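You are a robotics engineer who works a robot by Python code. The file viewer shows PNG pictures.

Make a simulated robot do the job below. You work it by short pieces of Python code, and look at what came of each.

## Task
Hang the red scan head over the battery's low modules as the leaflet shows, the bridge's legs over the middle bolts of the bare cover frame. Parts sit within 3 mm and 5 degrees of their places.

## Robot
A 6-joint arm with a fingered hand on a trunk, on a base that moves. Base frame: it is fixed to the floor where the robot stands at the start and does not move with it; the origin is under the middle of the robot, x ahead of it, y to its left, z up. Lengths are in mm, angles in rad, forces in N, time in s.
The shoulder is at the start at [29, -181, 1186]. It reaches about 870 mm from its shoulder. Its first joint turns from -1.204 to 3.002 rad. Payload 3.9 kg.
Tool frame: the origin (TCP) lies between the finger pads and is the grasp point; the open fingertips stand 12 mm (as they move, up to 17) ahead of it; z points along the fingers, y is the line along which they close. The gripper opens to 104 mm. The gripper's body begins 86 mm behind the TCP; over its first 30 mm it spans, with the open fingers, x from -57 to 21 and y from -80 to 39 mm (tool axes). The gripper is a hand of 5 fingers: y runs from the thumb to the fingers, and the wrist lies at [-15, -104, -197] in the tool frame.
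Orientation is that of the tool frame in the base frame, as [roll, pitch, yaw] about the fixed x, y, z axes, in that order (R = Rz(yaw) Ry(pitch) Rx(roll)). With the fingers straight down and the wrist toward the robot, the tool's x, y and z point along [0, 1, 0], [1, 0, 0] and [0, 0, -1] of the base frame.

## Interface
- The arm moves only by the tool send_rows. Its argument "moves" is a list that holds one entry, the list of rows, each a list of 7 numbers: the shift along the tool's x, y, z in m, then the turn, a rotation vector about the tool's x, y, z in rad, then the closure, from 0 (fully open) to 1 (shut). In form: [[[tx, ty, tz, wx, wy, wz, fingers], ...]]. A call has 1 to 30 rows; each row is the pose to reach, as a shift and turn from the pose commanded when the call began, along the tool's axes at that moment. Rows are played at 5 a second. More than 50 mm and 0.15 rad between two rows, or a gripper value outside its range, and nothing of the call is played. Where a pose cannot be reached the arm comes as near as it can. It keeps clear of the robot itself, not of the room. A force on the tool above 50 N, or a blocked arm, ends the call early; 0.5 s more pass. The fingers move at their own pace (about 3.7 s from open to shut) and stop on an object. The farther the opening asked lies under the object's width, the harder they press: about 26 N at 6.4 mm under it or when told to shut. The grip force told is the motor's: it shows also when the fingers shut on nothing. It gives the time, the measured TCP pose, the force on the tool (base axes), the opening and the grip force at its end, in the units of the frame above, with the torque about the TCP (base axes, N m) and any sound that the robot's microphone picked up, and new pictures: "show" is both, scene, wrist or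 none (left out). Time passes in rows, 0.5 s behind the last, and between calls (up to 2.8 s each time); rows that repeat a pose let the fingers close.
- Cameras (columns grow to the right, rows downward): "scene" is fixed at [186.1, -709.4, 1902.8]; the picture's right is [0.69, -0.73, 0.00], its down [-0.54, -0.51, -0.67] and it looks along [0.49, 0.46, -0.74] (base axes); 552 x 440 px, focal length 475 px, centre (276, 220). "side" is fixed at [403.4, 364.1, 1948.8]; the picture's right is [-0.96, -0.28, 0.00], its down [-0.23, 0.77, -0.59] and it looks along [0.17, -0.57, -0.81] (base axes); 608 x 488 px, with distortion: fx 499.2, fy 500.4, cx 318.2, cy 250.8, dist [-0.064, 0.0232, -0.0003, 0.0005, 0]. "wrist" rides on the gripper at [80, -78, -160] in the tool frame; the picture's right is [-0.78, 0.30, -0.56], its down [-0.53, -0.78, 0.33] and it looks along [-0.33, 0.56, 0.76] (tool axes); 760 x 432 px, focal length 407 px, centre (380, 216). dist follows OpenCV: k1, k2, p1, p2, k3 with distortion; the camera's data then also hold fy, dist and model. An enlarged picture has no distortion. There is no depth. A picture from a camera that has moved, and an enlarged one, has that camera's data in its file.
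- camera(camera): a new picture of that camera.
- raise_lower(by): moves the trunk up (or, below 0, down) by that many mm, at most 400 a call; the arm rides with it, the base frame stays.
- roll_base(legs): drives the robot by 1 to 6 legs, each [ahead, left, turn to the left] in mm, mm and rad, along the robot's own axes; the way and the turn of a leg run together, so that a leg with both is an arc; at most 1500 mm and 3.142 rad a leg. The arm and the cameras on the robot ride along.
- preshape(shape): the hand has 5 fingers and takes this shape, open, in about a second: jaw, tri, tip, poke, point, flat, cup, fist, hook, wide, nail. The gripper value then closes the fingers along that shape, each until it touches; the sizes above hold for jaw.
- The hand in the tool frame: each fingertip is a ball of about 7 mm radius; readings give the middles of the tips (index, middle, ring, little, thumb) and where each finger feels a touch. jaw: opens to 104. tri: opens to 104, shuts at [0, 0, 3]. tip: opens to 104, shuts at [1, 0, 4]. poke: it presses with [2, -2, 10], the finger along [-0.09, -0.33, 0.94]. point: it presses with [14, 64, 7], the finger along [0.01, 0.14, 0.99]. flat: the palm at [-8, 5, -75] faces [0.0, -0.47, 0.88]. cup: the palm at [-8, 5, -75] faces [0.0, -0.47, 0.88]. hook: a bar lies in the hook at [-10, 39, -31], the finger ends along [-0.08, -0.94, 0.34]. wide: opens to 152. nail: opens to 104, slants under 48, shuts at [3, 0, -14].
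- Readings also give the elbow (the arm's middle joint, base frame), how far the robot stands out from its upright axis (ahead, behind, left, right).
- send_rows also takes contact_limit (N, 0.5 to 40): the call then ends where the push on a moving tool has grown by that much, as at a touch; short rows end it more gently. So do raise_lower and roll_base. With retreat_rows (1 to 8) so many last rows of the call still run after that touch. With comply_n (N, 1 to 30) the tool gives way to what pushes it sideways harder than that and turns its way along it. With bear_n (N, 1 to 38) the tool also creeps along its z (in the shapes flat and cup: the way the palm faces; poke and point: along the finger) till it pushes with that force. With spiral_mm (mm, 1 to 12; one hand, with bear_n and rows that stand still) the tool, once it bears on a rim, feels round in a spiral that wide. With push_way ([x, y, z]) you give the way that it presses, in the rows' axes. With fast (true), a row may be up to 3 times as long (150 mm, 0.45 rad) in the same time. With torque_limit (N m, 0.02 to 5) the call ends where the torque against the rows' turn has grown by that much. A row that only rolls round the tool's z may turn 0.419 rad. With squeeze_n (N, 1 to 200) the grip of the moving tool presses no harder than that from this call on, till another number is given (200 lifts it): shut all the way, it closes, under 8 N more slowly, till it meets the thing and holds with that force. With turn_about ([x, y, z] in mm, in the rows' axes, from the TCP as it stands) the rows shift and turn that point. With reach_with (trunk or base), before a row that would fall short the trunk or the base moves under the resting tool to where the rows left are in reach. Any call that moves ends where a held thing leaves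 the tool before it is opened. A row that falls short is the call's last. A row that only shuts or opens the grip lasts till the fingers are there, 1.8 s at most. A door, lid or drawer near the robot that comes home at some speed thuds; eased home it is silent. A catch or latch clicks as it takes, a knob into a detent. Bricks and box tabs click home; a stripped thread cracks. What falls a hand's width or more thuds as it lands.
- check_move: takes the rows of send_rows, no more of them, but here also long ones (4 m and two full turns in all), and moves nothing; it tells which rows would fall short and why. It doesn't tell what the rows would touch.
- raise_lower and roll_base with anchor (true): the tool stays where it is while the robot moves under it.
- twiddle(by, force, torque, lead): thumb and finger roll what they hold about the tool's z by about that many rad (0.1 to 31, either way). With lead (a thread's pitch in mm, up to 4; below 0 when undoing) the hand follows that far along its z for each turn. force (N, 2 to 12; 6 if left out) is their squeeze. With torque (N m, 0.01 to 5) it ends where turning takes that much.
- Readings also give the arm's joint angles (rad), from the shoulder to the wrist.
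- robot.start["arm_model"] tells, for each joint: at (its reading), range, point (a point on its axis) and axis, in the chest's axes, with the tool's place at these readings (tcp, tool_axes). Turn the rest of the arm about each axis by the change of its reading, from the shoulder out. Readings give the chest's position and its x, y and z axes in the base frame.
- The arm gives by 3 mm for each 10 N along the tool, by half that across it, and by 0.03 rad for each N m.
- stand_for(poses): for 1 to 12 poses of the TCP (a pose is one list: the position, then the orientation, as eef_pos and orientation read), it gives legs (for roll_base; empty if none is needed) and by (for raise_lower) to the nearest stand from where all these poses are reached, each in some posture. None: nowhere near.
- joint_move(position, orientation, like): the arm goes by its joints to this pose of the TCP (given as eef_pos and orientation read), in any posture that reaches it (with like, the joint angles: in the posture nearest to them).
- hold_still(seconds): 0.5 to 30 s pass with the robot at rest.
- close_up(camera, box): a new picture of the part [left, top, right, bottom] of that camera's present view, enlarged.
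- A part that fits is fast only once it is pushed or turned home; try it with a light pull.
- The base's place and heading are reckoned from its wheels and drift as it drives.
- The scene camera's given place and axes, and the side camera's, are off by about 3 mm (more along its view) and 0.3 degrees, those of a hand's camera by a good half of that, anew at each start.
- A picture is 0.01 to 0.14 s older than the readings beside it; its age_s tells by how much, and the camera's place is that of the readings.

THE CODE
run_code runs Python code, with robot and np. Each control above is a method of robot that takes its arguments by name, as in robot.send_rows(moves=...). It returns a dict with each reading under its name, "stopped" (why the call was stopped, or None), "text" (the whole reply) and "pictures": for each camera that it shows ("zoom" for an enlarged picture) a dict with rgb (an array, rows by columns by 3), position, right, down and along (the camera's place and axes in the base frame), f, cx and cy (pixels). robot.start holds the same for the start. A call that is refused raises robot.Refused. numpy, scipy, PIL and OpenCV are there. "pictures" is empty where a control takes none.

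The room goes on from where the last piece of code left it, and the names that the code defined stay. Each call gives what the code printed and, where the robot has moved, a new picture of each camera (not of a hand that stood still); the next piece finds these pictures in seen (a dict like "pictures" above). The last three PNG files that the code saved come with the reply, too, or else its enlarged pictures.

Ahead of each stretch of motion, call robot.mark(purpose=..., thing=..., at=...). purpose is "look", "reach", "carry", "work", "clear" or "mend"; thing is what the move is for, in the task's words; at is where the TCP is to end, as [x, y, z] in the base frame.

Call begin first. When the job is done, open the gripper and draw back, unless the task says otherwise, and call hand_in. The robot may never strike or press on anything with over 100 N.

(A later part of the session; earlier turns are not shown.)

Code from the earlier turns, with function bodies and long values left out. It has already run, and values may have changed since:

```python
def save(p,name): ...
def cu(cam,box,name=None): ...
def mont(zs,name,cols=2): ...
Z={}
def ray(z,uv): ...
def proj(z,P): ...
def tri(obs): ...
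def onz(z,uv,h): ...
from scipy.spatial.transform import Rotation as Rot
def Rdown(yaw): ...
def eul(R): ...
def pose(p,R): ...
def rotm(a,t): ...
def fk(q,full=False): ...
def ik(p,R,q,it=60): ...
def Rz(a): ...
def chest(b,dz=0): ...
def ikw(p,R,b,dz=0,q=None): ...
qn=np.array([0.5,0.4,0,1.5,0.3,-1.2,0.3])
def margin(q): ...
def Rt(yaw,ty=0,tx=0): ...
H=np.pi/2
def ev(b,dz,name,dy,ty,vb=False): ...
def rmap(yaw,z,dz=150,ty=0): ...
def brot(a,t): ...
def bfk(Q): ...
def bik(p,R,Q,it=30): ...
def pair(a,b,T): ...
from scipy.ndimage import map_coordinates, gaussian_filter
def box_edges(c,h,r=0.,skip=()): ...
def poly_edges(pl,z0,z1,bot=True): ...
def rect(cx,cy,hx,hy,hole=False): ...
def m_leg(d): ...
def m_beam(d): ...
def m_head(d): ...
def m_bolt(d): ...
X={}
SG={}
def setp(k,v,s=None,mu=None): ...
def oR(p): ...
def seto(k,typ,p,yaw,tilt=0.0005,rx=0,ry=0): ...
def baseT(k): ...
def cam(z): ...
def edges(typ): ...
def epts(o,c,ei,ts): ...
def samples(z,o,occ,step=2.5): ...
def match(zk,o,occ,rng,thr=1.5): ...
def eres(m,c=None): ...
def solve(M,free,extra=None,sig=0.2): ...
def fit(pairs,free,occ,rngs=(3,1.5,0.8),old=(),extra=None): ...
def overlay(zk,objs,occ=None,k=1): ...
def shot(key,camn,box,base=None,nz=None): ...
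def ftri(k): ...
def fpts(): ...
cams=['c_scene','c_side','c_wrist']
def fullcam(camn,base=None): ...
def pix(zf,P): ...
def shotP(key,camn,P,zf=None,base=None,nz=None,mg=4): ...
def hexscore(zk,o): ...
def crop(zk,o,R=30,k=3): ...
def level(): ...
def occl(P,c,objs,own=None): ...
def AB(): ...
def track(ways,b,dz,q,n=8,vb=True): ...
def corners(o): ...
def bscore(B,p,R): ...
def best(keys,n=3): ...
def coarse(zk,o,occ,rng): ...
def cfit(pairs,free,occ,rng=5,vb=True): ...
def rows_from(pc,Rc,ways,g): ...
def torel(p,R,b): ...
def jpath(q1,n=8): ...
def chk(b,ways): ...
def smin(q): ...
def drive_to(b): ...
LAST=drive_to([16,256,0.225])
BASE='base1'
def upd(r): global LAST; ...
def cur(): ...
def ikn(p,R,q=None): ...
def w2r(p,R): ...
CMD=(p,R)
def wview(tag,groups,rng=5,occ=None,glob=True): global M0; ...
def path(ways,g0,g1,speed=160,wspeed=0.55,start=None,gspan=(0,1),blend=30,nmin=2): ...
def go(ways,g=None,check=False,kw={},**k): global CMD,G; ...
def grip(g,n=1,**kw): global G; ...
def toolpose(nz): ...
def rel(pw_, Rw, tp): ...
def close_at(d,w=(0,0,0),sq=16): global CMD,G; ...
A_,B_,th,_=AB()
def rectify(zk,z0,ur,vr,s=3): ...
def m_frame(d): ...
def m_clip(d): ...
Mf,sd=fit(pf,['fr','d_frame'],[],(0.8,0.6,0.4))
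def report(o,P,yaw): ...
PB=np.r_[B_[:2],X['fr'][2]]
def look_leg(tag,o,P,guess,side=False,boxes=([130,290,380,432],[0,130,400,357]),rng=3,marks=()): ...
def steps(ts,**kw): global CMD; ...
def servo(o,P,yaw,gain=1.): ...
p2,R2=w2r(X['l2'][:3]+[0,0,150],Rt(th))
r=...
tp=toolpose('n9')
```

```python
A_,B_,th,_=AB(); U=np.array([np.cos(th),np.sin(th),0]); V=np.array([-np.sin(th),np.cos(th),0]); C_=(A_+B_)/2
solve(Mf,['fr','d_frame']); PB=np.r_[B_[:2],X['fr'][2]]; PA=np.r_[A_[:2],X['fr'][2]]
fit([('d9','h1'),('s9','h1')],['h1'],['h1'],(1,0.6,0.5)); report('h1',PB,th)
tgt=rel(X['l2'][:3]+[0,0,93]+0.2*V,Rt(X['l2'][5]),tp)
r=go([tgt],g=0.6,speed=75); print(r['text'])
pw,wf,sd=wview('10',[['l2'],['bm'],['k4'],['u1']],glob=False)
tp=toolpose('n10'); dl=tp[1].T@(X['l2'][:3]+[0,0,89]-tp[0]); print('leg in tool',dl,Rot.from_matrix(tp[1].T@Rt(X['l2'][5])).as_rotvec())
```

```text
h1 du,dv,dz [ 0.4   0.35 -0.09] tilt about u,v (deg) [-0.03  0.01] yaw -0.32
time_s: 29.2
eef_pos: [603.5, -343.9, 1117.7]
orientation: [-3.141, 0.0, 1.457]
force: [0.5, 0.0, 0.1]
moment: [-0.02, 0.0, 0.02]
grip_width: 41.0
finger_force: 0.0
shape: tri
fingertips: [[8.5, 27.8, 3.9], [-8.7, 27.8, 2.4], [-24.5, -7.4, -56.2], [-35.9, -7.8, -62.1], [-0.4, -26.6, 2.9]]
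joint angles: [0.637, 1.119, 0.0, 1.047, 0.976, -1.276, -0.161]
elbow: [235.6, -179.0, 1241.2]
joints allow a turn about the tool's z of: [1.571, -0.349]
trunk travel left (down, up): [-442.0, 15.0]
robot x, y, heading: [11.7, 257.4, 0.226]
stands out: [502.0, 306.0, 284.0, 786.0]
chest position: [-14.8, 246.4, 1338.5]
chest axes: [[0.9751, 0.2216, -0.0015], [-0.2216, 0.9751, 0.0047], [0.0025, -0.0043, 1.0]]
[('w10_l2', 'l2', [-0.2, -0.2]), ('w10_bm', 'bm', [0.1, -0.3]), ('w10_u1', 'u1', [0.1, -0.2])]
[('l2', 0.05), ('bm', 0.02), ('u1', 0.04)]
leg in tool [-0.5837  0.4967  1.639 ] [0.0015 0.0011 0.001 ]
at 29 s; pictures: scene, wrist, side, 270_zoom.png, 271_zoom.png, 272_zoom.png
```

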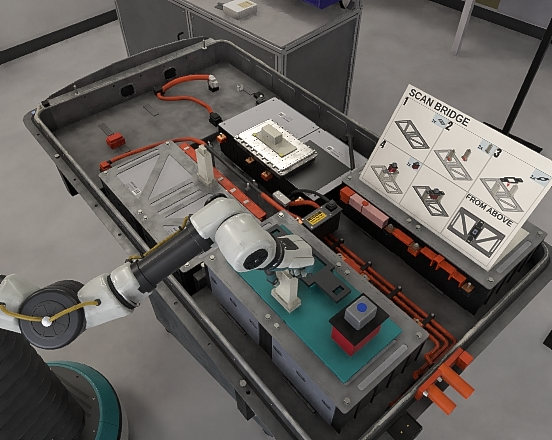

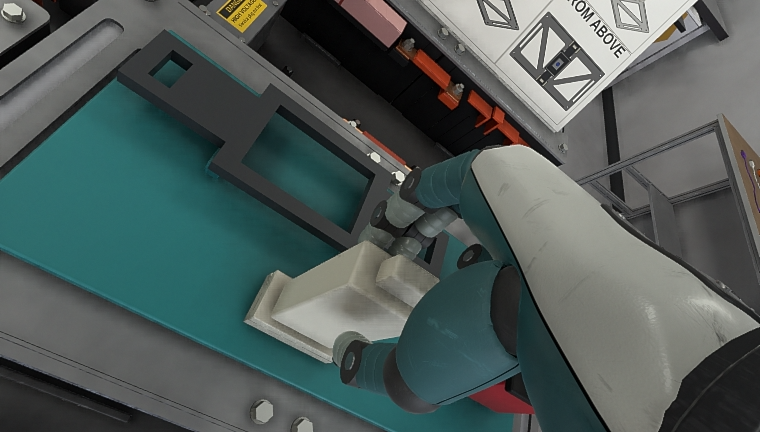

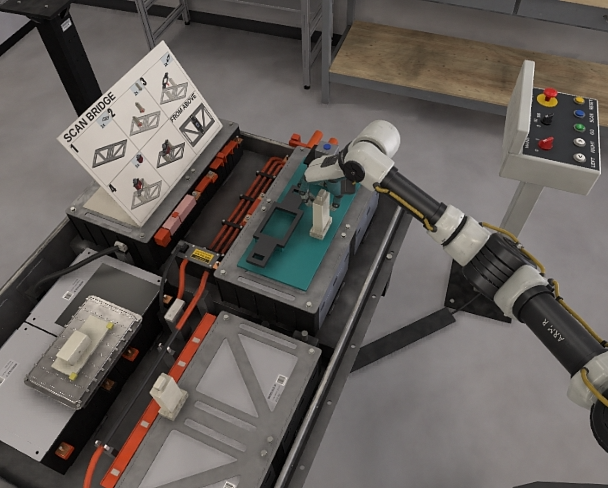

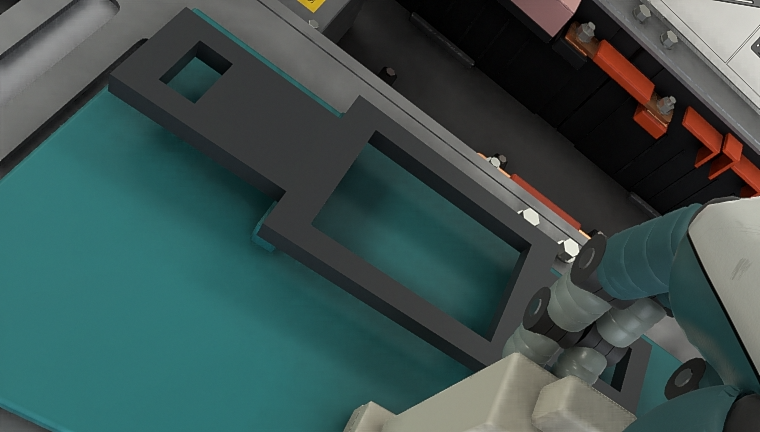

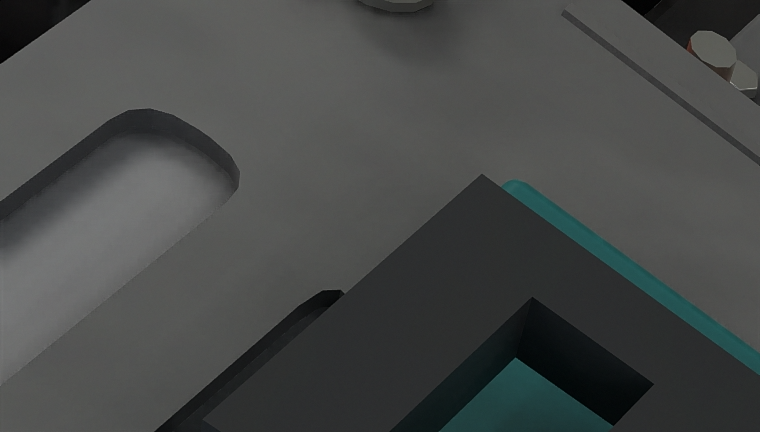

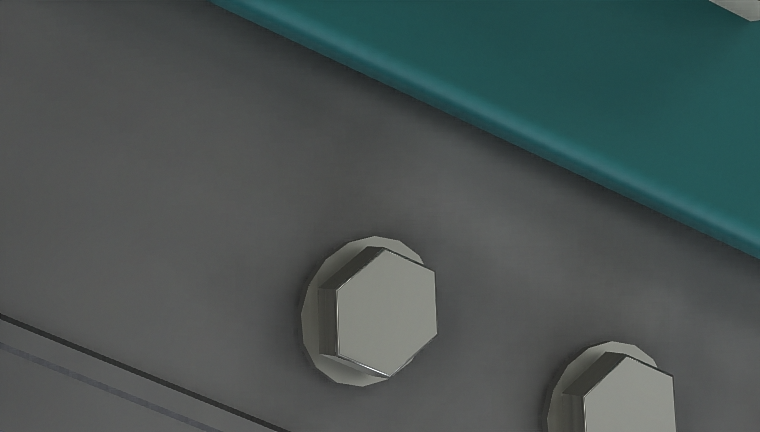

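```python
r=grip(1.0,squeeze_n=16); print(r['grip_width'],r['finger_force'],r.get('touch'),r['force'])
pA,RA=w2r(PA+[0,0,91+24],Rt(th))
if r['finger_force']>10 and r['grip_width']>12:
    robot.mark(purpose='carry',thing="bridge's second leg, to the near middle bolts",at=[float(round(v)) for v in pA-[0,0,24]])
    r=go([(CMD[0]+[0,0,52],CMD[1]),(np.r_[pA[:2]+[4,-60],1135],RA),(pA,RA)],speed=170,blend=45); print(r['text'])
    p,R=cur(); look_leg('11','h2',PA,PA+[0,0,24],boxes=([130,130,400,283],[0,150,300,320]),rng=6)
```

```text
18.8 16.0 [[8.3, 11.2, 4.3], [-8.8, 10.3, 4.5], None, None, [0.5, -13.3, 2.3]] [-0.2, -0.6, -0.5]
time_s: 35.7
eef_pos: [570.6, 145.4, 1067.7]
orientation: [-3.141, 0.0, 1.457]
force: [0.9, -0.3, -1.1]
moment: [-0.03, -0.01, 0.0]
grip_width: 18.7
finger_force: 15.9
shape: tri
fingertips: [[8.7, 15.3, 4.1], [-8.5, 16.4, 3.2], [-25.4, -2.8, -66.9], [-37.4, -5.1, -71.1], [-0.1, -17.7, 2.1]]
touch: [[8.9, 10.7, 4.2], [-8.3, 11.2, 3.8], -, -, [0.7, -13.1, 2.7]]
joint angles: [0.492, -0.106, 0.0, 1.88, -0.311, -1.74, 0.204]
elbow: [231.6, 158.2, 1064.9]
joints allow a turn about the tool's z of: [1.222, -1.571]
trunk travel left (down, up): [-442.0, 15.0]
robot x, y, heading: [11.7, 257.4, 0.226]
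stands out: [570.0, 306.0, 284.0, 302.0]
chest position: [-14.9, 252.1, 1338.8]
chest axes: [[0.9751, 0.2216, -0.0022], [-0.2216, 0.9751, 0.0019], [0.0026, -0.0013, 1.0]]
[('w11f', 'fr', [-1.6, -1.6]), ('w11g', 'fr', [-1.7, -1.7])]
[('s11', 'h2', [-2.5, -3.4]), ('w11', 'h2', [1.8, 3.3])]
h2 du,dv,dz [-3.06 -1.58 31.89] tilt about u,v (deg) [-0.09  0.48] yaw 1.29
[ 0.7013  0.8436 -0.1838 -0.0016  0.0031 -0.0034] [('s11', 0.31), ('w11', 0.2), ('w11f', 0.04), ('w11g', 0.07)]
at 36 s; pictures: scene, wrist, side, a.png
```

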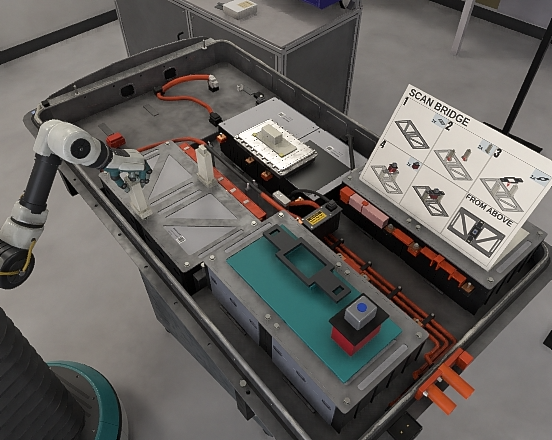

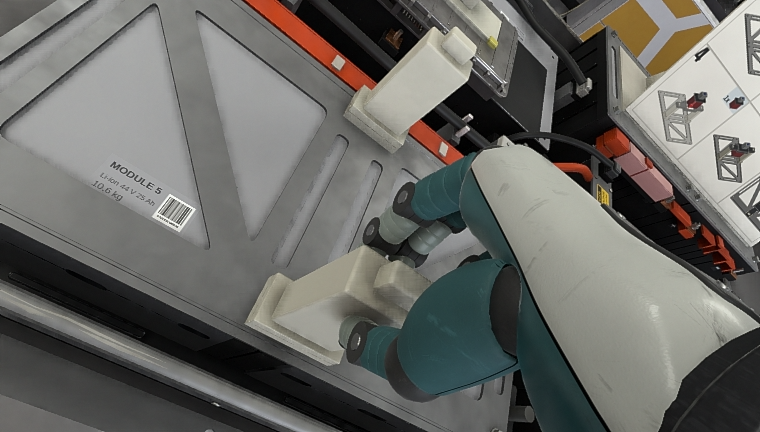

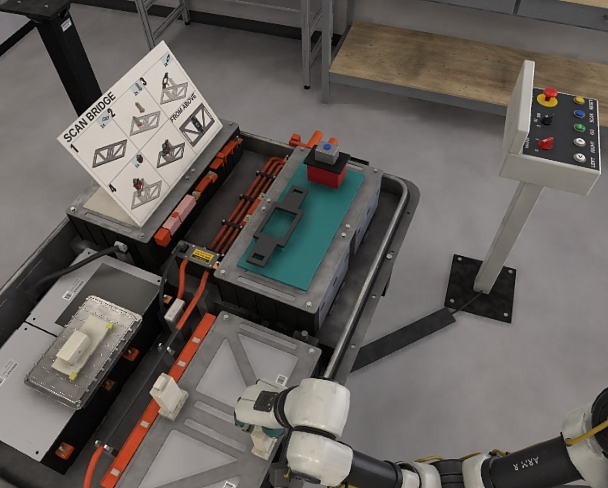

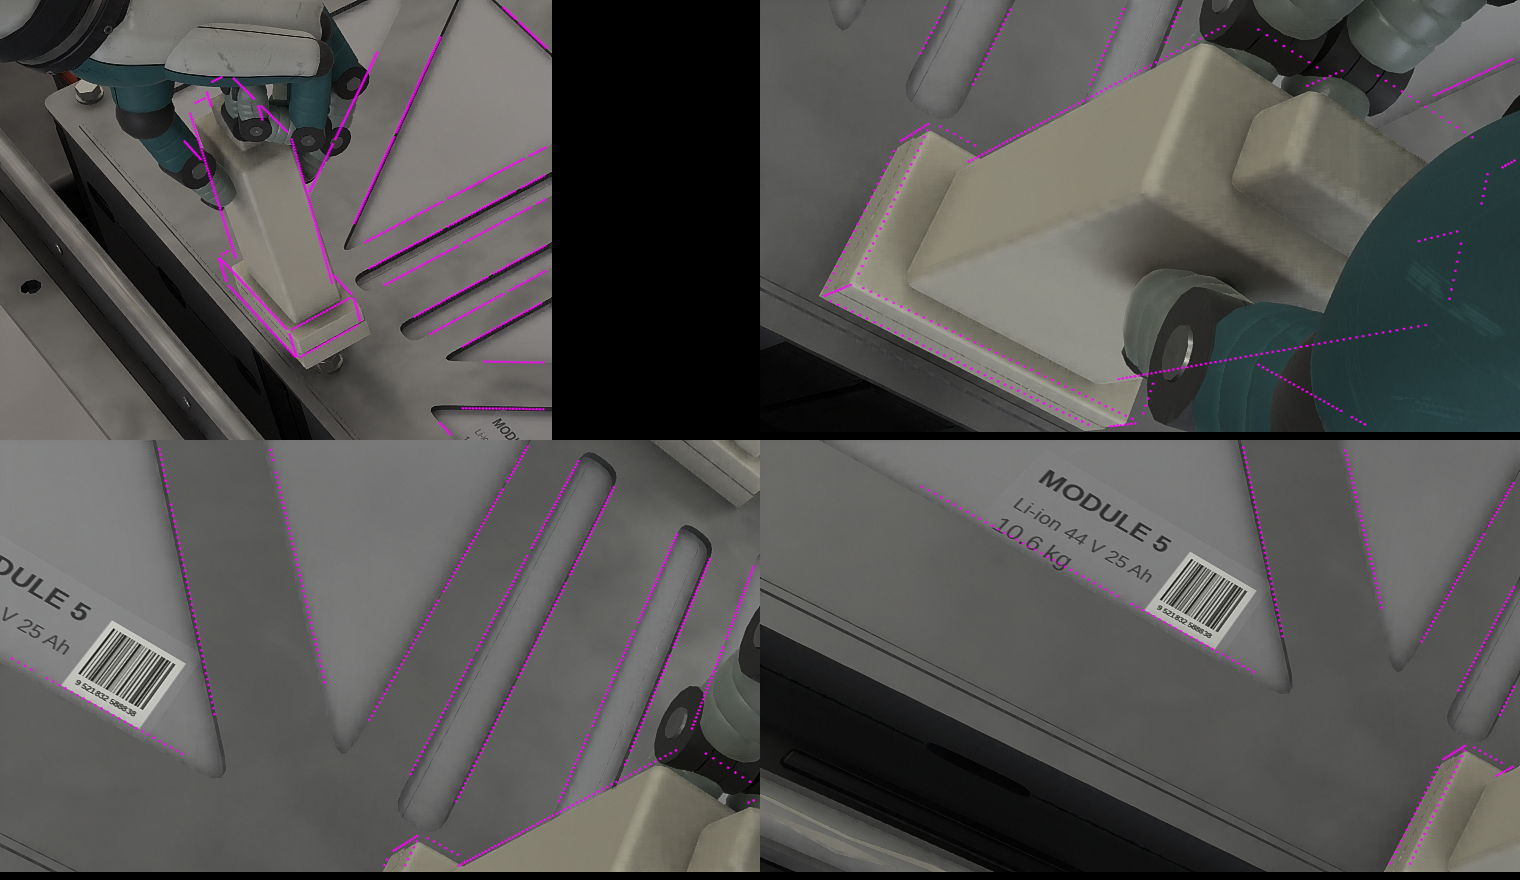

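```python
def look_leg(tag,o,P,guess,init=None,boxes=([130,130,400,283],),marks=('h1',)):
    seto(o,'leg',guess,th,0.05); nz='n'+tag; setp(nz,np.zeros(6),[1.2]*3+[.003]*3)
    shotP('s'+tag,'scene',corners(o)); shotP('d'+tag,'side',corners(o)); wf=fullcam('wrist',BASE)
    shotP('w'+tag,'wrist',corners(o),wf,BASE,nz); shot('w%sf'%tag,'wrist',boxes[0],BASE,nz)
    pw=[]; ph=[('s'+tag,o),('w'+tag,o)]
    for m in marks: shotP('w'+tag+m,'wrist',corners(m),wf,BASE,nz); pw.append(('w'+tag+m,m))
    cfit(pw,[nz],[o]+list(marks),4); fit(pw,[nz],[o]+list(marks),(1,0.5)); pw.append(('w%sf'%tag,'fr')); fit(pw,[nz],[o]+list(marks),(0.7,0.4))
    SG[o]=np.array([2,2,0.7,.01,.01,.02]); cfit(ph[1:],[o],[o],4); fit(ph[1:],[o],[o],(1.5,1)); SG[o]=np.array([20,20,20,.05,.05,.3])
    fit(ph,[o],[o],(1.5,1)); Mh,sd=fit(ph+pw,[o,nz],[o]+list(marks),(0.6,0.4))
    report(o,P,th); print(X[nz],[(m['z'],round(float(np.median(np.abs(eres(m)))),2)) for m in Mh])
    mont([overlay(z,[o,'fr']+list(marks)) for z,_ in (ph+pw+[('d'+tag,o)])[:6]],'a.png')
look_leg('11','h2',PA,PA+[0,0,24])
```

```text
[('w11h1', 'h1', [-2.5, 0.2])]
[('w11', 'h2', [2.6, 1.7])]
h2 du,dv,dz [-0.32 -3.08 24.61] tilt about u,v (deg) [-0.03  0.31] yaw -0.12
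[ 2.0241 -0.5032  0.2563 -0.0008  0.0014 -0.0021] [('s11', 0.33), ('w11', 0.1), ('w11h1', 0.05), ('w11f', 0.03)]
at 36 s; pictures: a.png
```

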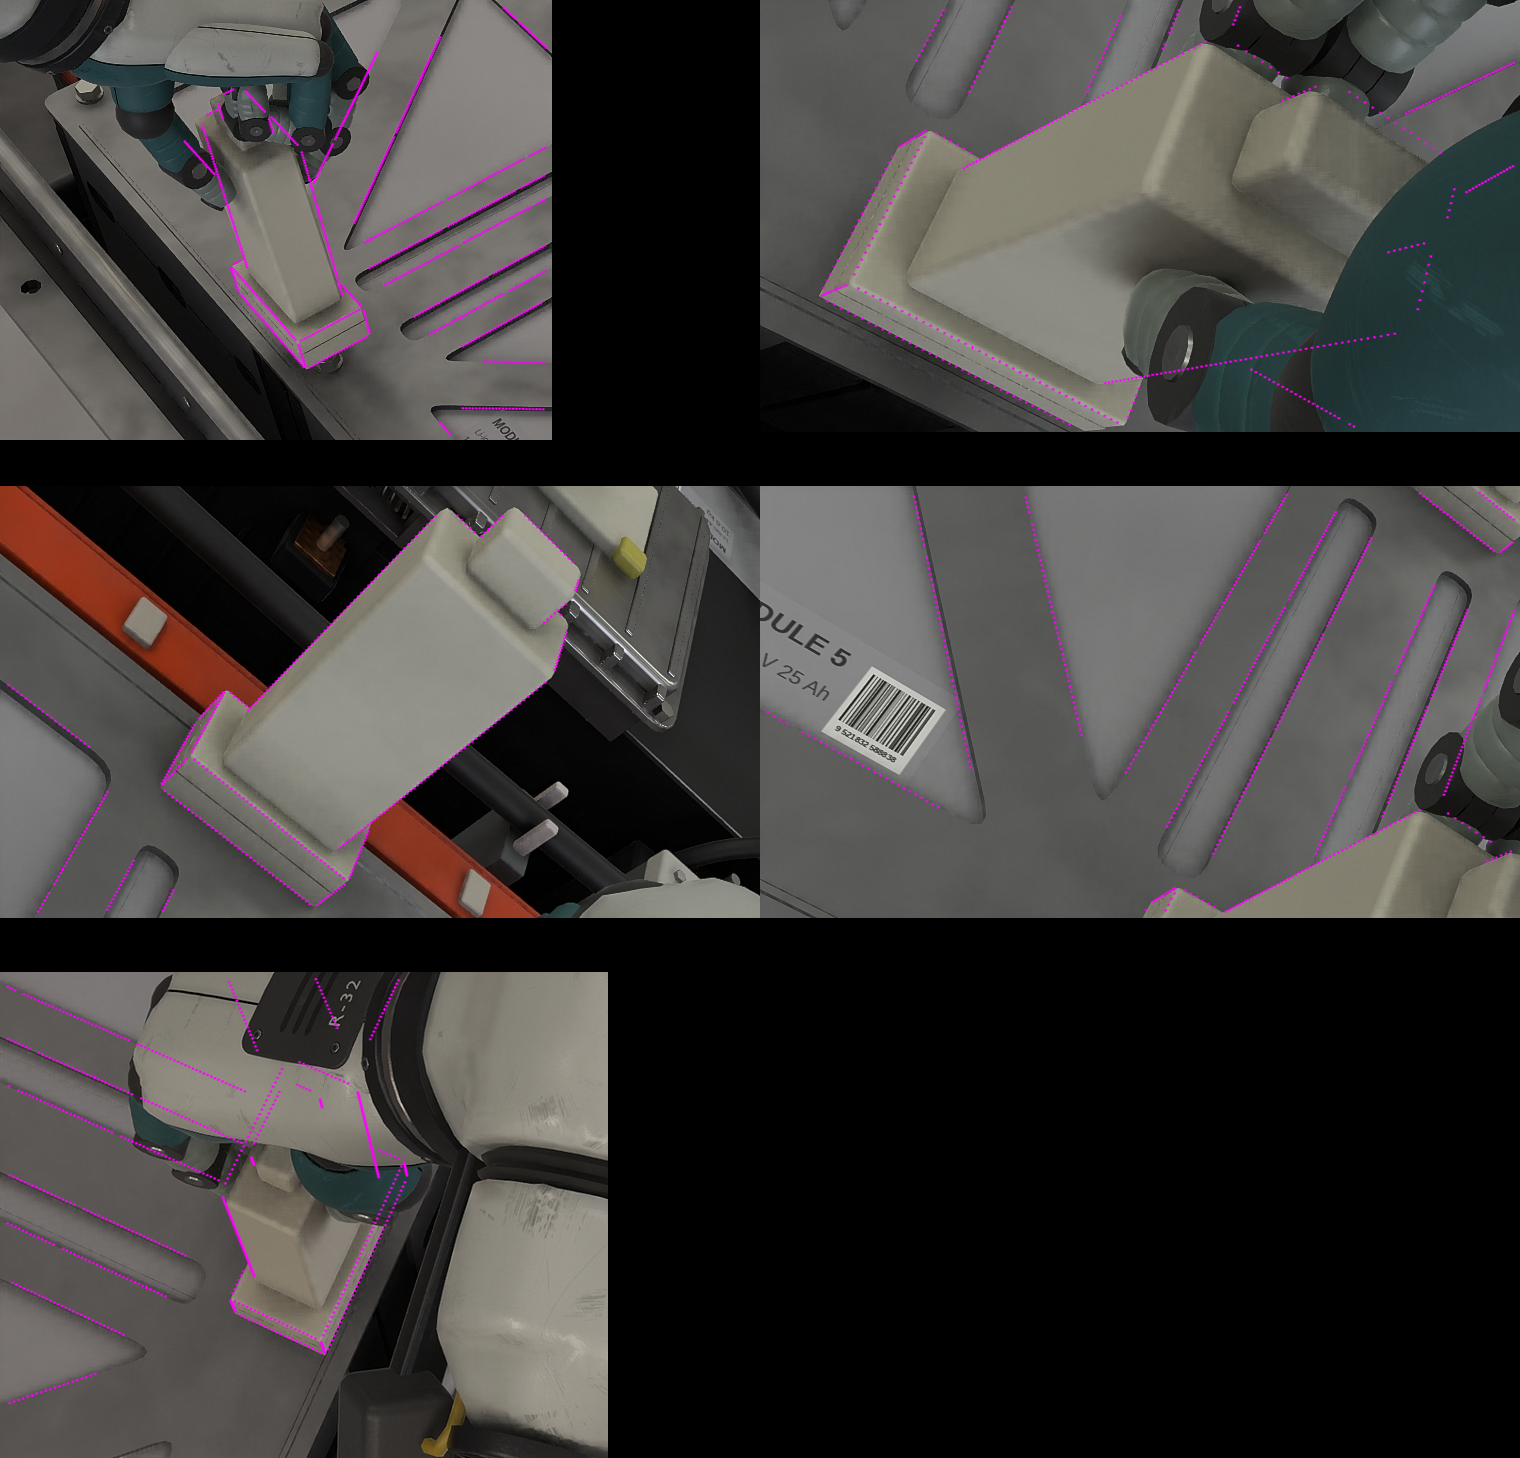

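```python
def escore(pairs,occ):
    tot=[]
    for zk,o in pairs:
        z=Z[zk]; ei,ts,uv,T,sc=samples(z,o,occ,1.5)
        if len(ei)==0: continue
        Nn=np.stack([-T[:,1],T[:,0]],1)
        if 'g' not in z: z['g']=gaussian_filter(z['rgb'].astype(float),(0.8,0.8,0))
        f=lambda p: np.stack([map_coordinates(z['g'][...,c],[p[:,1],p[:,0]],order=1) for c in range(3)],-1)
        gn=np.sqrt(((f(uv+Nn)-f(uv-Nn))**2).mean(1)); gt=np.sqrt(((f(uv+T)-f(uv-T))**2).mean(1))
        tot.append(np.sqrt(np.maximum(gn-2*gt,0)).mean())
    return float(np.mean(tot))
def multi(pairs,o,occ,sig,n=14,pivot=(0,0,0),rngs=(1.5,0.8)):
    rs=np.random.RandomState(1); x0=X[o].copy(); res=[(escore(pairs,occ),x0.copy())]
    for i in range(n):
        xb=max(res,key=lambda r:r[0])[1]; X[o][:]=xb+rs.randn(6)*sig; X[o][:3]+=(oR(xb)-oR(X[o]))@np.array(pivot,float)
        fit(pairs,[o],occ,rngs); res.append((escore(pairs,occ),X[o].copy()))
    res.sort(key=lambda r:-r[0]); X[o][:]=res[0][1]; print(np.round([r[0] for r in res],2))
ph=[('s11','h2'),('w11','h2'),('d11','h2')]
multi(ph,'h2',['h2'],np.array([.5,.5,.7,.02,.02,.025]),25)
Mh,sd=fit(ph+[('w11h1','h1'),('w11f','fr')],['h2','n11'],['h1','h2'],(0.6,0.4)); report('h2',PA,th)
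mont([overlay(z,['h2']) for z,_ in ph],'a.png')
```

```text
[2.77 2.76 2.76 2.76 2.75 2.75 2.72 2.53 2.46 2.44 2.36 2.36 2.35 2.32 2.3  2.25 2.17 2.12 1.93 1.87 1.83 1.77 1.68 1.62 1.26 1.01]
h2 du,dv,dz [-0.06 -3.14 24.18] tilt about u,v (deg) [-0.98 -1.04] yaw -0.23
at 36 s; pictures: a.png
```

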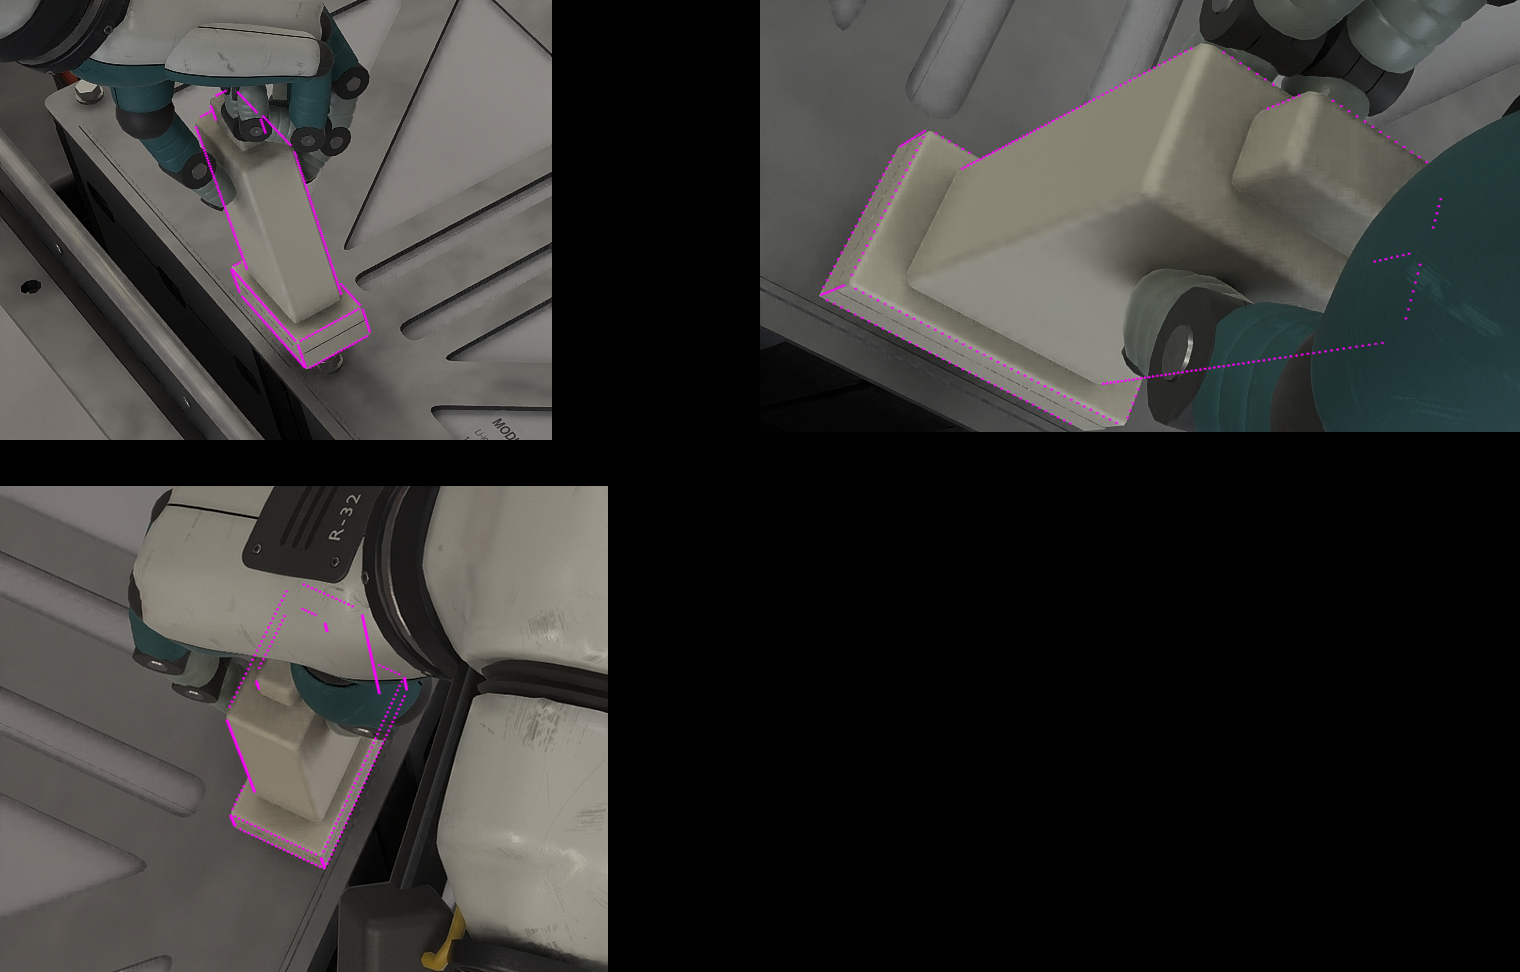

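```python
TA=PA+0.3*U+0.2*V
r=steps([servo('h2',TA+[0,0,h],th,g) for h,g in ((21,.4),(17,.85),(13,1),(9.5,1),(6.5,1),(4,1))],contact_limit=4); print(r['text'])
def look2(tag,h):
    look_leg(tag,'h2',PA,TA+[0,0,h]); ph=[(c+tag,'h2') for c in 'swd']
    multi(ph,'h2',['h2'],np.array([.5,.5,.5,.01,.01,.01]),12)
    fit(ph+[('w%sh1'%tag,'h1'),('w%sf'%tag,'fr')],['h2','n'+tag],['h1','h2'],(0.6,0.4)); report('h2',PA,th)
    mont([overlay(z,['h2']) for z,_ in ph]+[overlay('w%sh1'%tag,['h1','fr'])],'a.png')
look2('12',4)
```

```text
time_s: 37.4
eef_pos: [572.1, 147.4, 1048.1]
orientation: [-3.122, -0.016, 1.459]
force: [0.5, 0.2, -1.2]
moment: [0.01, 0.01, 0.02]
grip_width: 18.7
finger_force: 15.7
shape: tri
fingertips: [[8.7, 15.3, 4.1], [-8.5, 16.4, 3.2], [-25.4, -2.8, -66.9], [-37.4, -5.1, -71.1], [-0.1, -17.7, 2.1]]
touch: [[9.2, 11.0, 3.9], [-9.6, 10.9, 3.6], -, -, [-0.3, -12.9, 3.0]]
joint angles: [0.466, -0.094, 0.0, 1.85, -0.279, -1.703, 0.232]
elbow: [223.3, 157.4, 1060.2]
joints allow a turn about the tool's z of: [1.222, -1.745]
trunk travel left (down, up): [-442.0, 15.0]
robot x, y, heading: [11.7, 257.4, 0.226]
stands out: [573.0, 306.0, 284.0, 303.0]
chest position: [-14.9, 252.0, 1338.8]
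chest axes: [[0.9751, 0.2216, -0.0022], [-0.2216, 0.9751, 0.0019], [0.0026, -0.0014, 1.0]]
[('w12h1', 'h1', [-1.3, -1.6])]
[('w12', 'h2', [-0.4, 0.5])]
h2 du,dv,dz [-0.41  0.46  4.08] tilt about u,v (deg) [-0.02  0.11] yaw -0.35
[ 0.9018  1.2499 -0.4686 -0.0015  0.0016 -0.0025] [('s12', 0.13), ('w12', 0.04), ('w12h1', 0.05), ('w12f', 0.03)]
[2.75 2.75 2.75 2.75 2.75 2.75 2.74 2.74 2.64 2.64 2.63 2.04 1.86]
h2 du,dv,dz [-0.36  0.64  3.88] tilt about u,v (deg) [-0.05  0.11] yaw -0.32
at 37 s; pictures: scene, wrist, side, a.png
```

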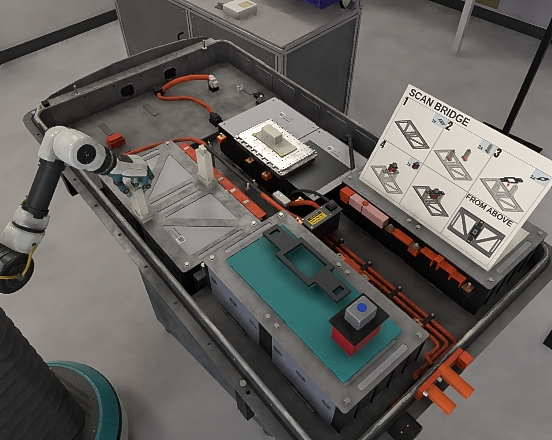

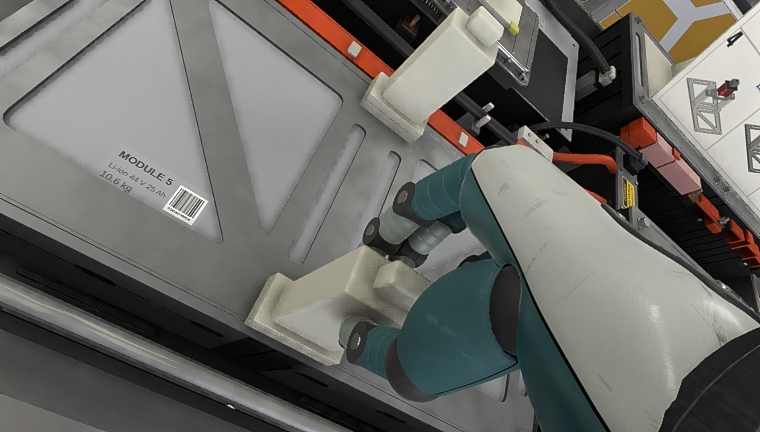

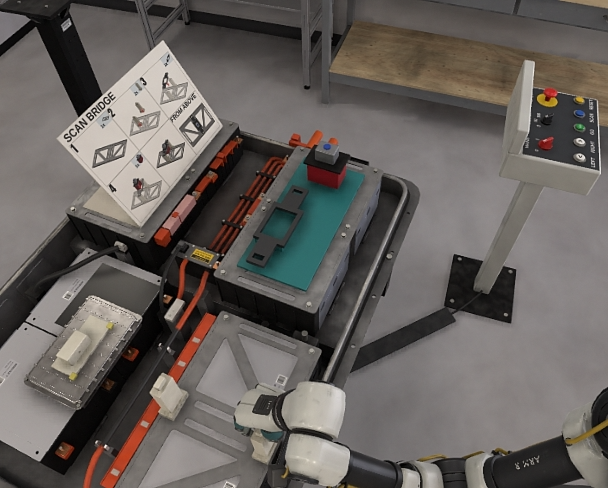

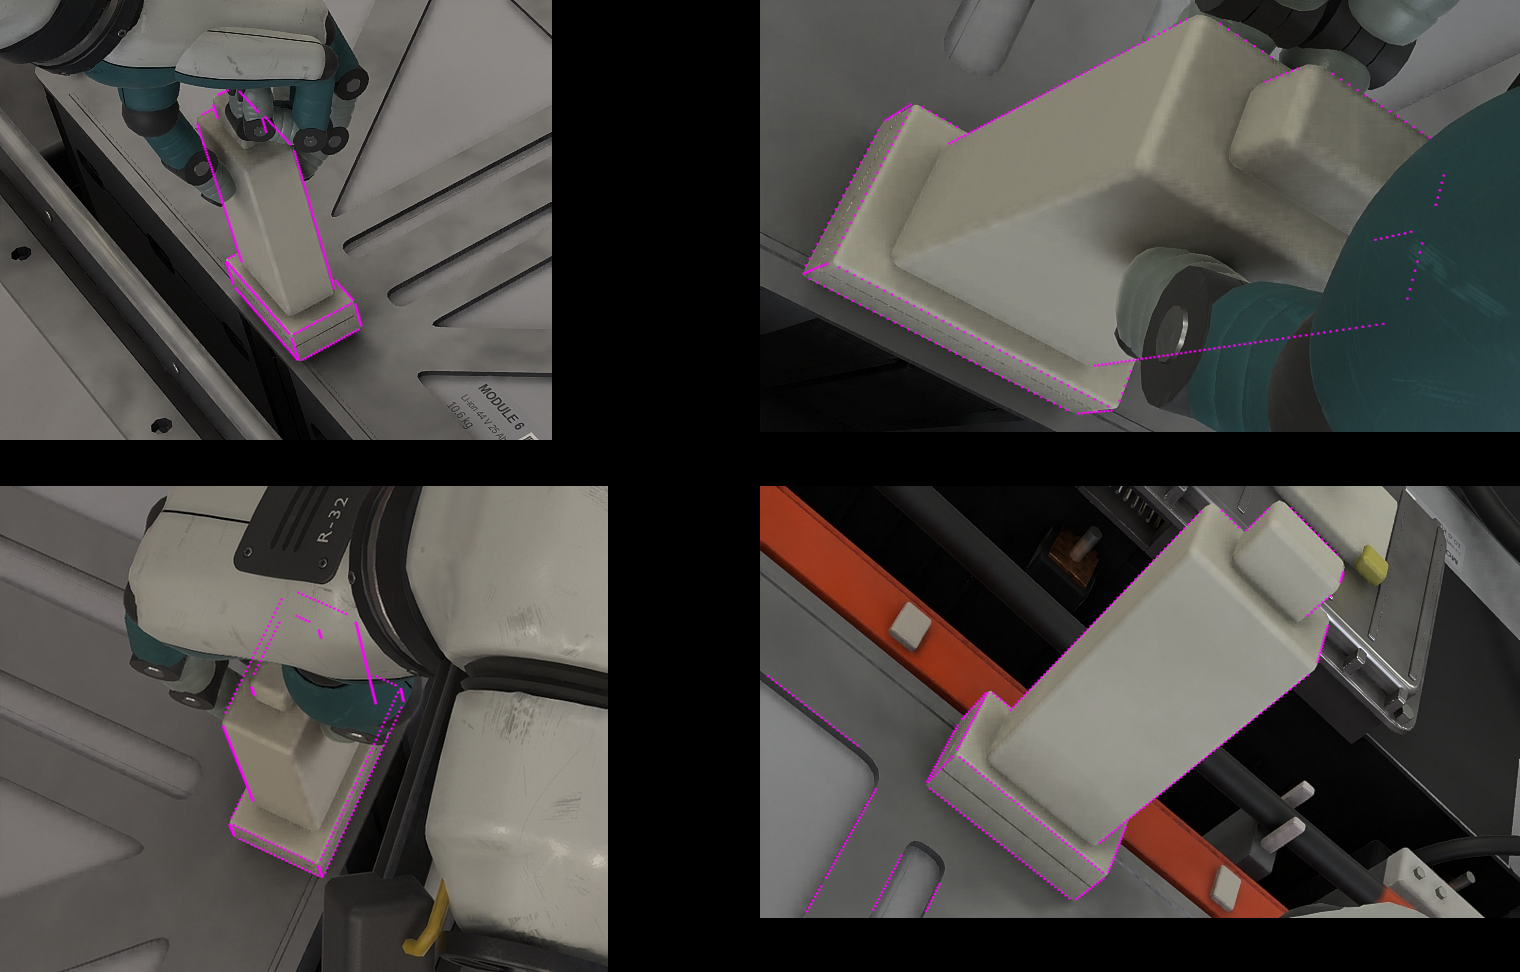

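```python
r=steps([servo('h2',TA+[0,0,h],th,0.8) for h in (2.6,1.2,-0.2,-1.1)],contact_limit=6); print(r['text'])
look2('13',0)
```

```text
time_s: 39.0
eef_pos: [572.5, 146.6, 1043.1]
orientation: [-3.123, -0.016, 1.459]
force: [0.2, 1.2, 1.4]
moment: [0.02, -0.02, 0.04]
grip_width: 18.7
finger_force: 16.2
shape: tri
fingertips: [[8.7, 15.3, 4.1], [-7.7, 16.2, 3.9], [-25.4, -2.8, -66.9], [-37.4, -5.1, -71.1], [-0.1, -17.7, 2.1]]
touch: [[9.2, 10.8, 4.2], [-7.6, 11.6, 3.7], -, -, [-0.5, -12.7, 1.2]]
joint angles: [0.457, -0.089, 0.0, 1.847, -0.274, -1.689, 0.236]
elbow: [221.9, 152.4, 1056.9]
joints allow a turn about the tool's z of: [1.222, -1.745]
trunk travel left (down, up): [-442.0, 15.0]
robot x, y, heading: [11.7, 257.4, 0.226]
stands out: [573.0, 306.0, 284.0, 304.0]
chest position: [-15.3, 252.2, 1338.8]
chest axes: [[0.9751, 0.2216, -0.002], [-0.2216, 0.9751, 0.0017], [0.0023, -0.0012, 1.0]]
[('w13h1', 'h1', [-2.8, 0.2])]
[('w13', 'h2', [0.5, 0.2])]
h2 du,dv,dz [ 0.2  -0.35  0.02] tilt about u,v (deg) [-0.07  0.07] yaw 0.4
[ 2.6665  0.044  -1.0403  0.0001  0.0011 -0.0016] [('s13', 0.11), ('w13', 0.03), ('w13h1', 0.06), ('w13f', 0.04)]
[2.61 2.6  2.6  2.6  2.6  2.6  2.59 2.59 2.45 2.42 2.39 1.74 1.55]
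h2 du,dv,dz [ 0.27 -0.27 -0.08] tilt about u,v (deg) [-0.11  0.04] yaw 0.38
at 39 s; pictures: scene, wrist, side, a.png
```

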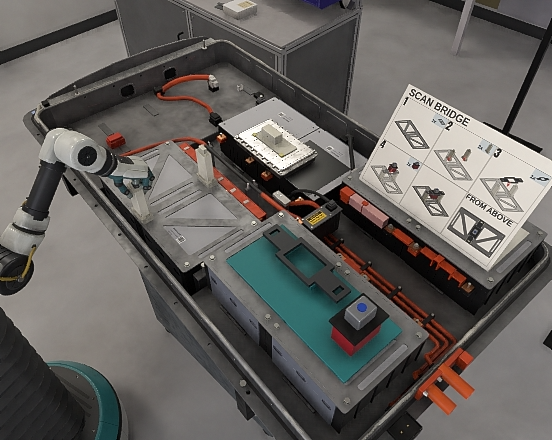

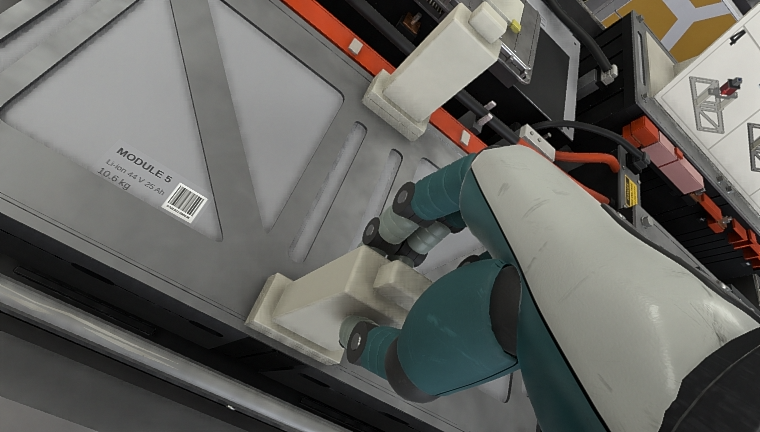

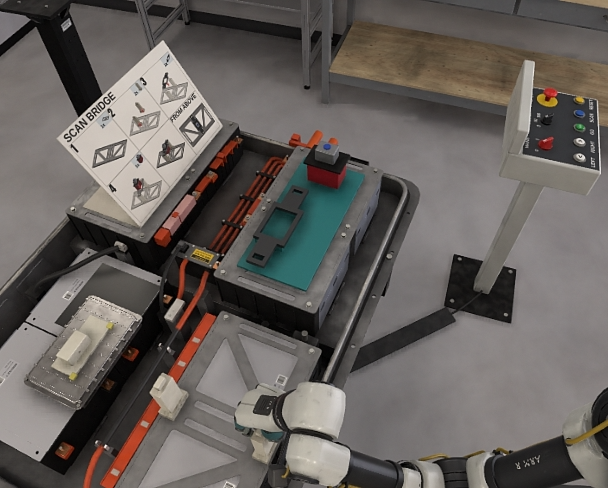

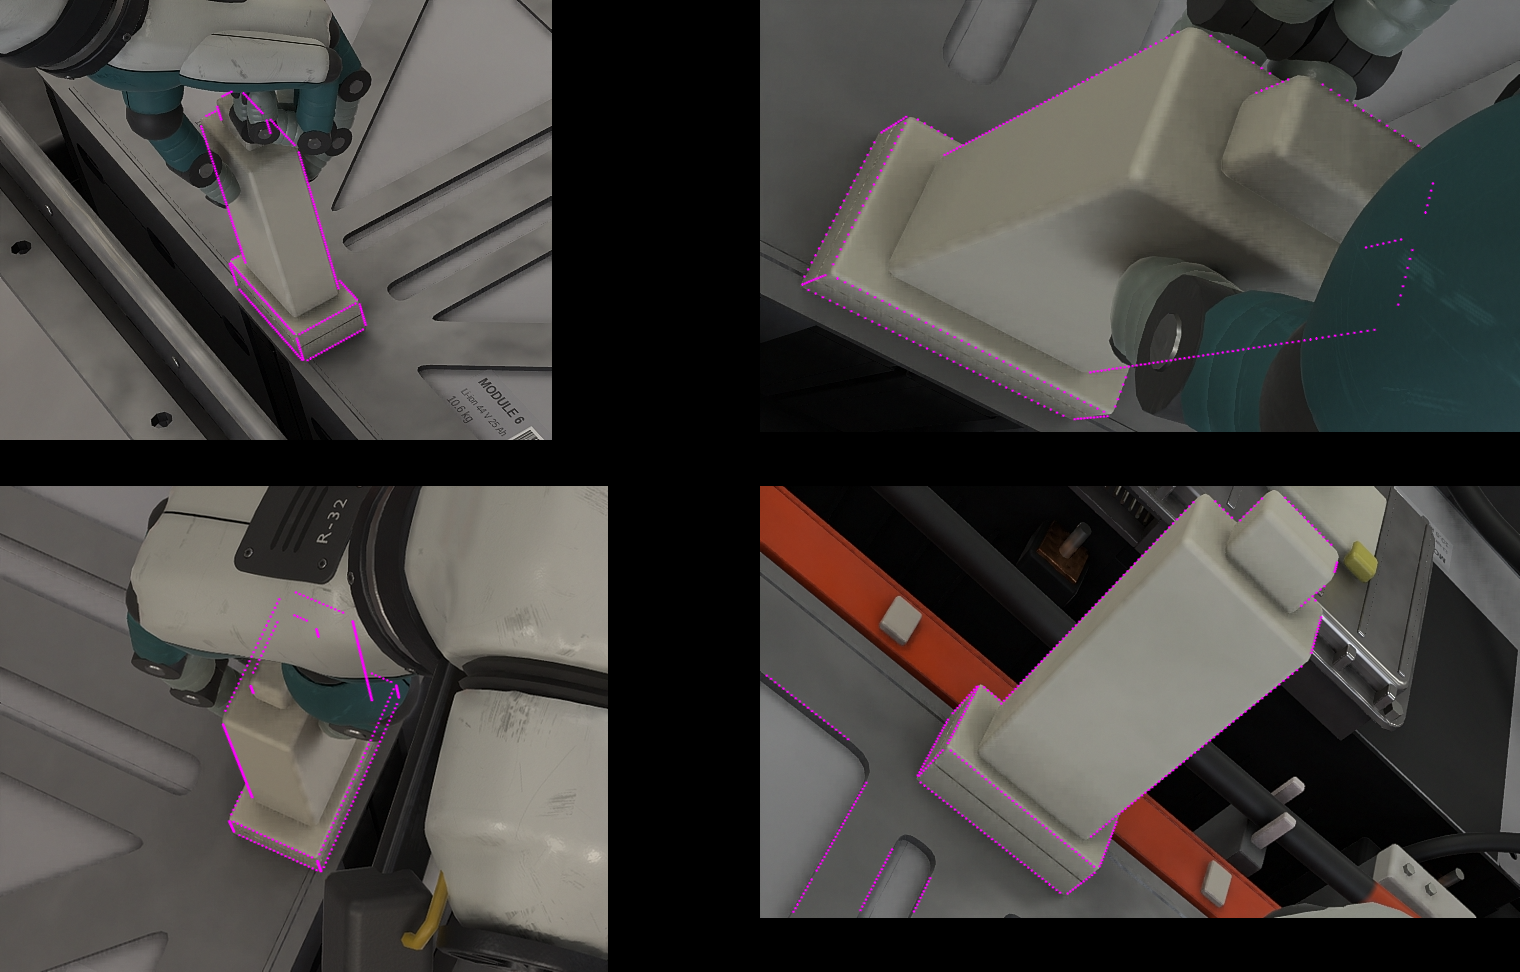

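```python
def torel(p,R,b):
    x,y,h=LAST['robot x, y, heading']; D=Rz(h-b[2]); return D@(np.array(p,float)-[b[0],b[1],0])+[x,y,0],D@R
def chk(b,ways):
    w=[(CMD[0]+[0,0,70],CMD[1]),(np.array([640,0,1130.]),Rt(0.2))]+[torel(p,R,b) for p,R in ways]
    t=robot.check_move(moves=[rows_from(CMD[0],CMD[1],w,0)])['text'].split('\n')[0]
    return 'ok' if t.startswith('every') else t[18:100]
for b,ty in [([5,60,0.3],0),([5,80,0.32],0),([-5,70,0.36],0),([10,100,0.3],0),([0,90,0.35],0),([5,80,0.32],-0.15),([0,90,0.35],-0.15)]:
    R=Rt(th); R9=Rt(th+H); Rh=Rt(th,ty); s=[]
    for d in ([0,0,0],[10,-8,0],[-10,8,0]):
        d=np.array(d)
        s.append(chk(b,[(d+[698,-317,1110],R),(d+[698,-317,1045],R),(d+[698,-317,1120],R),(d+[690,-60,1125],Rt(th+1.0)),(d+[674,132,1120],R9),(d+[674,132,1065],R9)]))
        s.append(chk(b,[(d+[640,-400,1180],Rh),(d+[636,-506,1175],Rh),(d+[636,-506,1115],Rh),(d+[636,-506,1170],Rh),(d+[674,132,1185],Rh),(d+[674,132,1095],Rh)]))
    qs=[ikw(p,R_,b,0,qn)[0] for p,R_ in (([674,132,1072],R9),([636,-506,1120],Rh),([674,132,1100],Rh))]
    print(b,ty,s); print('     ',[(q.round(2).tolist(),round(smin(q))) for q in qs])
```

```text
[5, 60, 0.3] 0 ['ok', 'ok', 'ok', 'ok', 'ok', 'ok']
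      [([1.17, -0.01, 0.0, 0.71, 0.58, -1.58, -1.06], 38), ([0.66, 1.1, 0.0, 1.01, 0.91, -1.27, -0.11], 31), ([0.92, -0.29, 0.0, 1.09, -0.52, -1.47, 0.5], 92)]
[5, 80, 0.32] 0 ['ok', 'ok', 'ok', 'ok', 'ok', 'ok']
      [([1.12, 0.05, 0.0, 0.82, 0.61, -1.64, -1.04], 47), ([0.72, 1.12, 0.0, 0.89, 0.92, -1.25, -0.21], 25), ([0.89, -0.24, 0.0, 1.18, -0.48, -1.5, 0.46], 99)]
[-5, 70, 0.36] 0 ['ok', 'ok', 'ok', 'ok', 'ok', "row 3, 4, 7 (row 3: the arm can't take that pose from this posture; short by 20.0 "]
      [([1.14, 0.08, 0.0, 0.76, 0.62, -1.61, -1.05], 42), ([-0.84, 2.02, 0.0, 0.81, 2.71, -0.61, -0.42], 12), ([0.91, -0.2, 0.0, 1.14, -0.47, -1.5, 0.49], 97)]
[10, 100, 0.3] 0 ['ok', 'ok', 'ok', 'row 4, 5, 6 (row 4: the arm is stretched; short by 9.0 mm and 0.0 rad; another pos', 'ok', 'ok']
      [([1.09, 0.06, 0.0, 0.88, 0.63, -1.68, -1.04], 52), ([0.92, 1.06, 0.0, 0.71, 0.81, -1.26, -0.35], 20), ([0.86, -0.23, 0.0, 1.23, -0.47, -1.52, 0.43], 103)]
[0, 90, 0.35] 0 ['ok', 'ok', 'ok', 'row 4, 5, 6 (row 4: the arm is stretched; short by 4.0 mm and 0.0 rad; another pos', 'ok', "row 3 (row 3: the arm can't take that pose from this posture; short by 24.0 mm and"]
      [([1.1, 0.1, 0.0, 0.85, 0.64, -1.66, -1.04], 49), ([-1.05, 2.07, 0.0, 0.56, 2.86, -0.74, -0.61], 10), ([0.88, -0.18, 0.0, 1.21, -0.45, -1.52, 0.46], 102)]
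[5, 80, 0.32] -0.15 ['ok', 'ok', 'ok', 'ok', 'ok', 'ok']
      [([1.12, 0.05, 0.0, 0.82, 0.61, -1.64, -1.04], 47), ([0.59, 1.13, 0.0, 1.04, 0.83, -1.22, -0.11], 30), ([0.94, -0.27, 0.0, 1.05, -0.62, -1.5, 0.45], 88)]
[0, 90, 0.35] -0.15 ['ok', 'ok', 'ok', 'ok', 'ok', 'ok']
      [([1.1, 0.1, 0.0, 0.85, 0.64, -1.66, -1.04], 49), ([-0.71, 1.96, 0.0, 1.0, 2.17, -0.51, -0.1], 12), ([0.92, -0.22, 0.0, 1.09, -0.59, -1.52, 0.43], 92)]
at 39 s; pictures: scene, wrist, side
```

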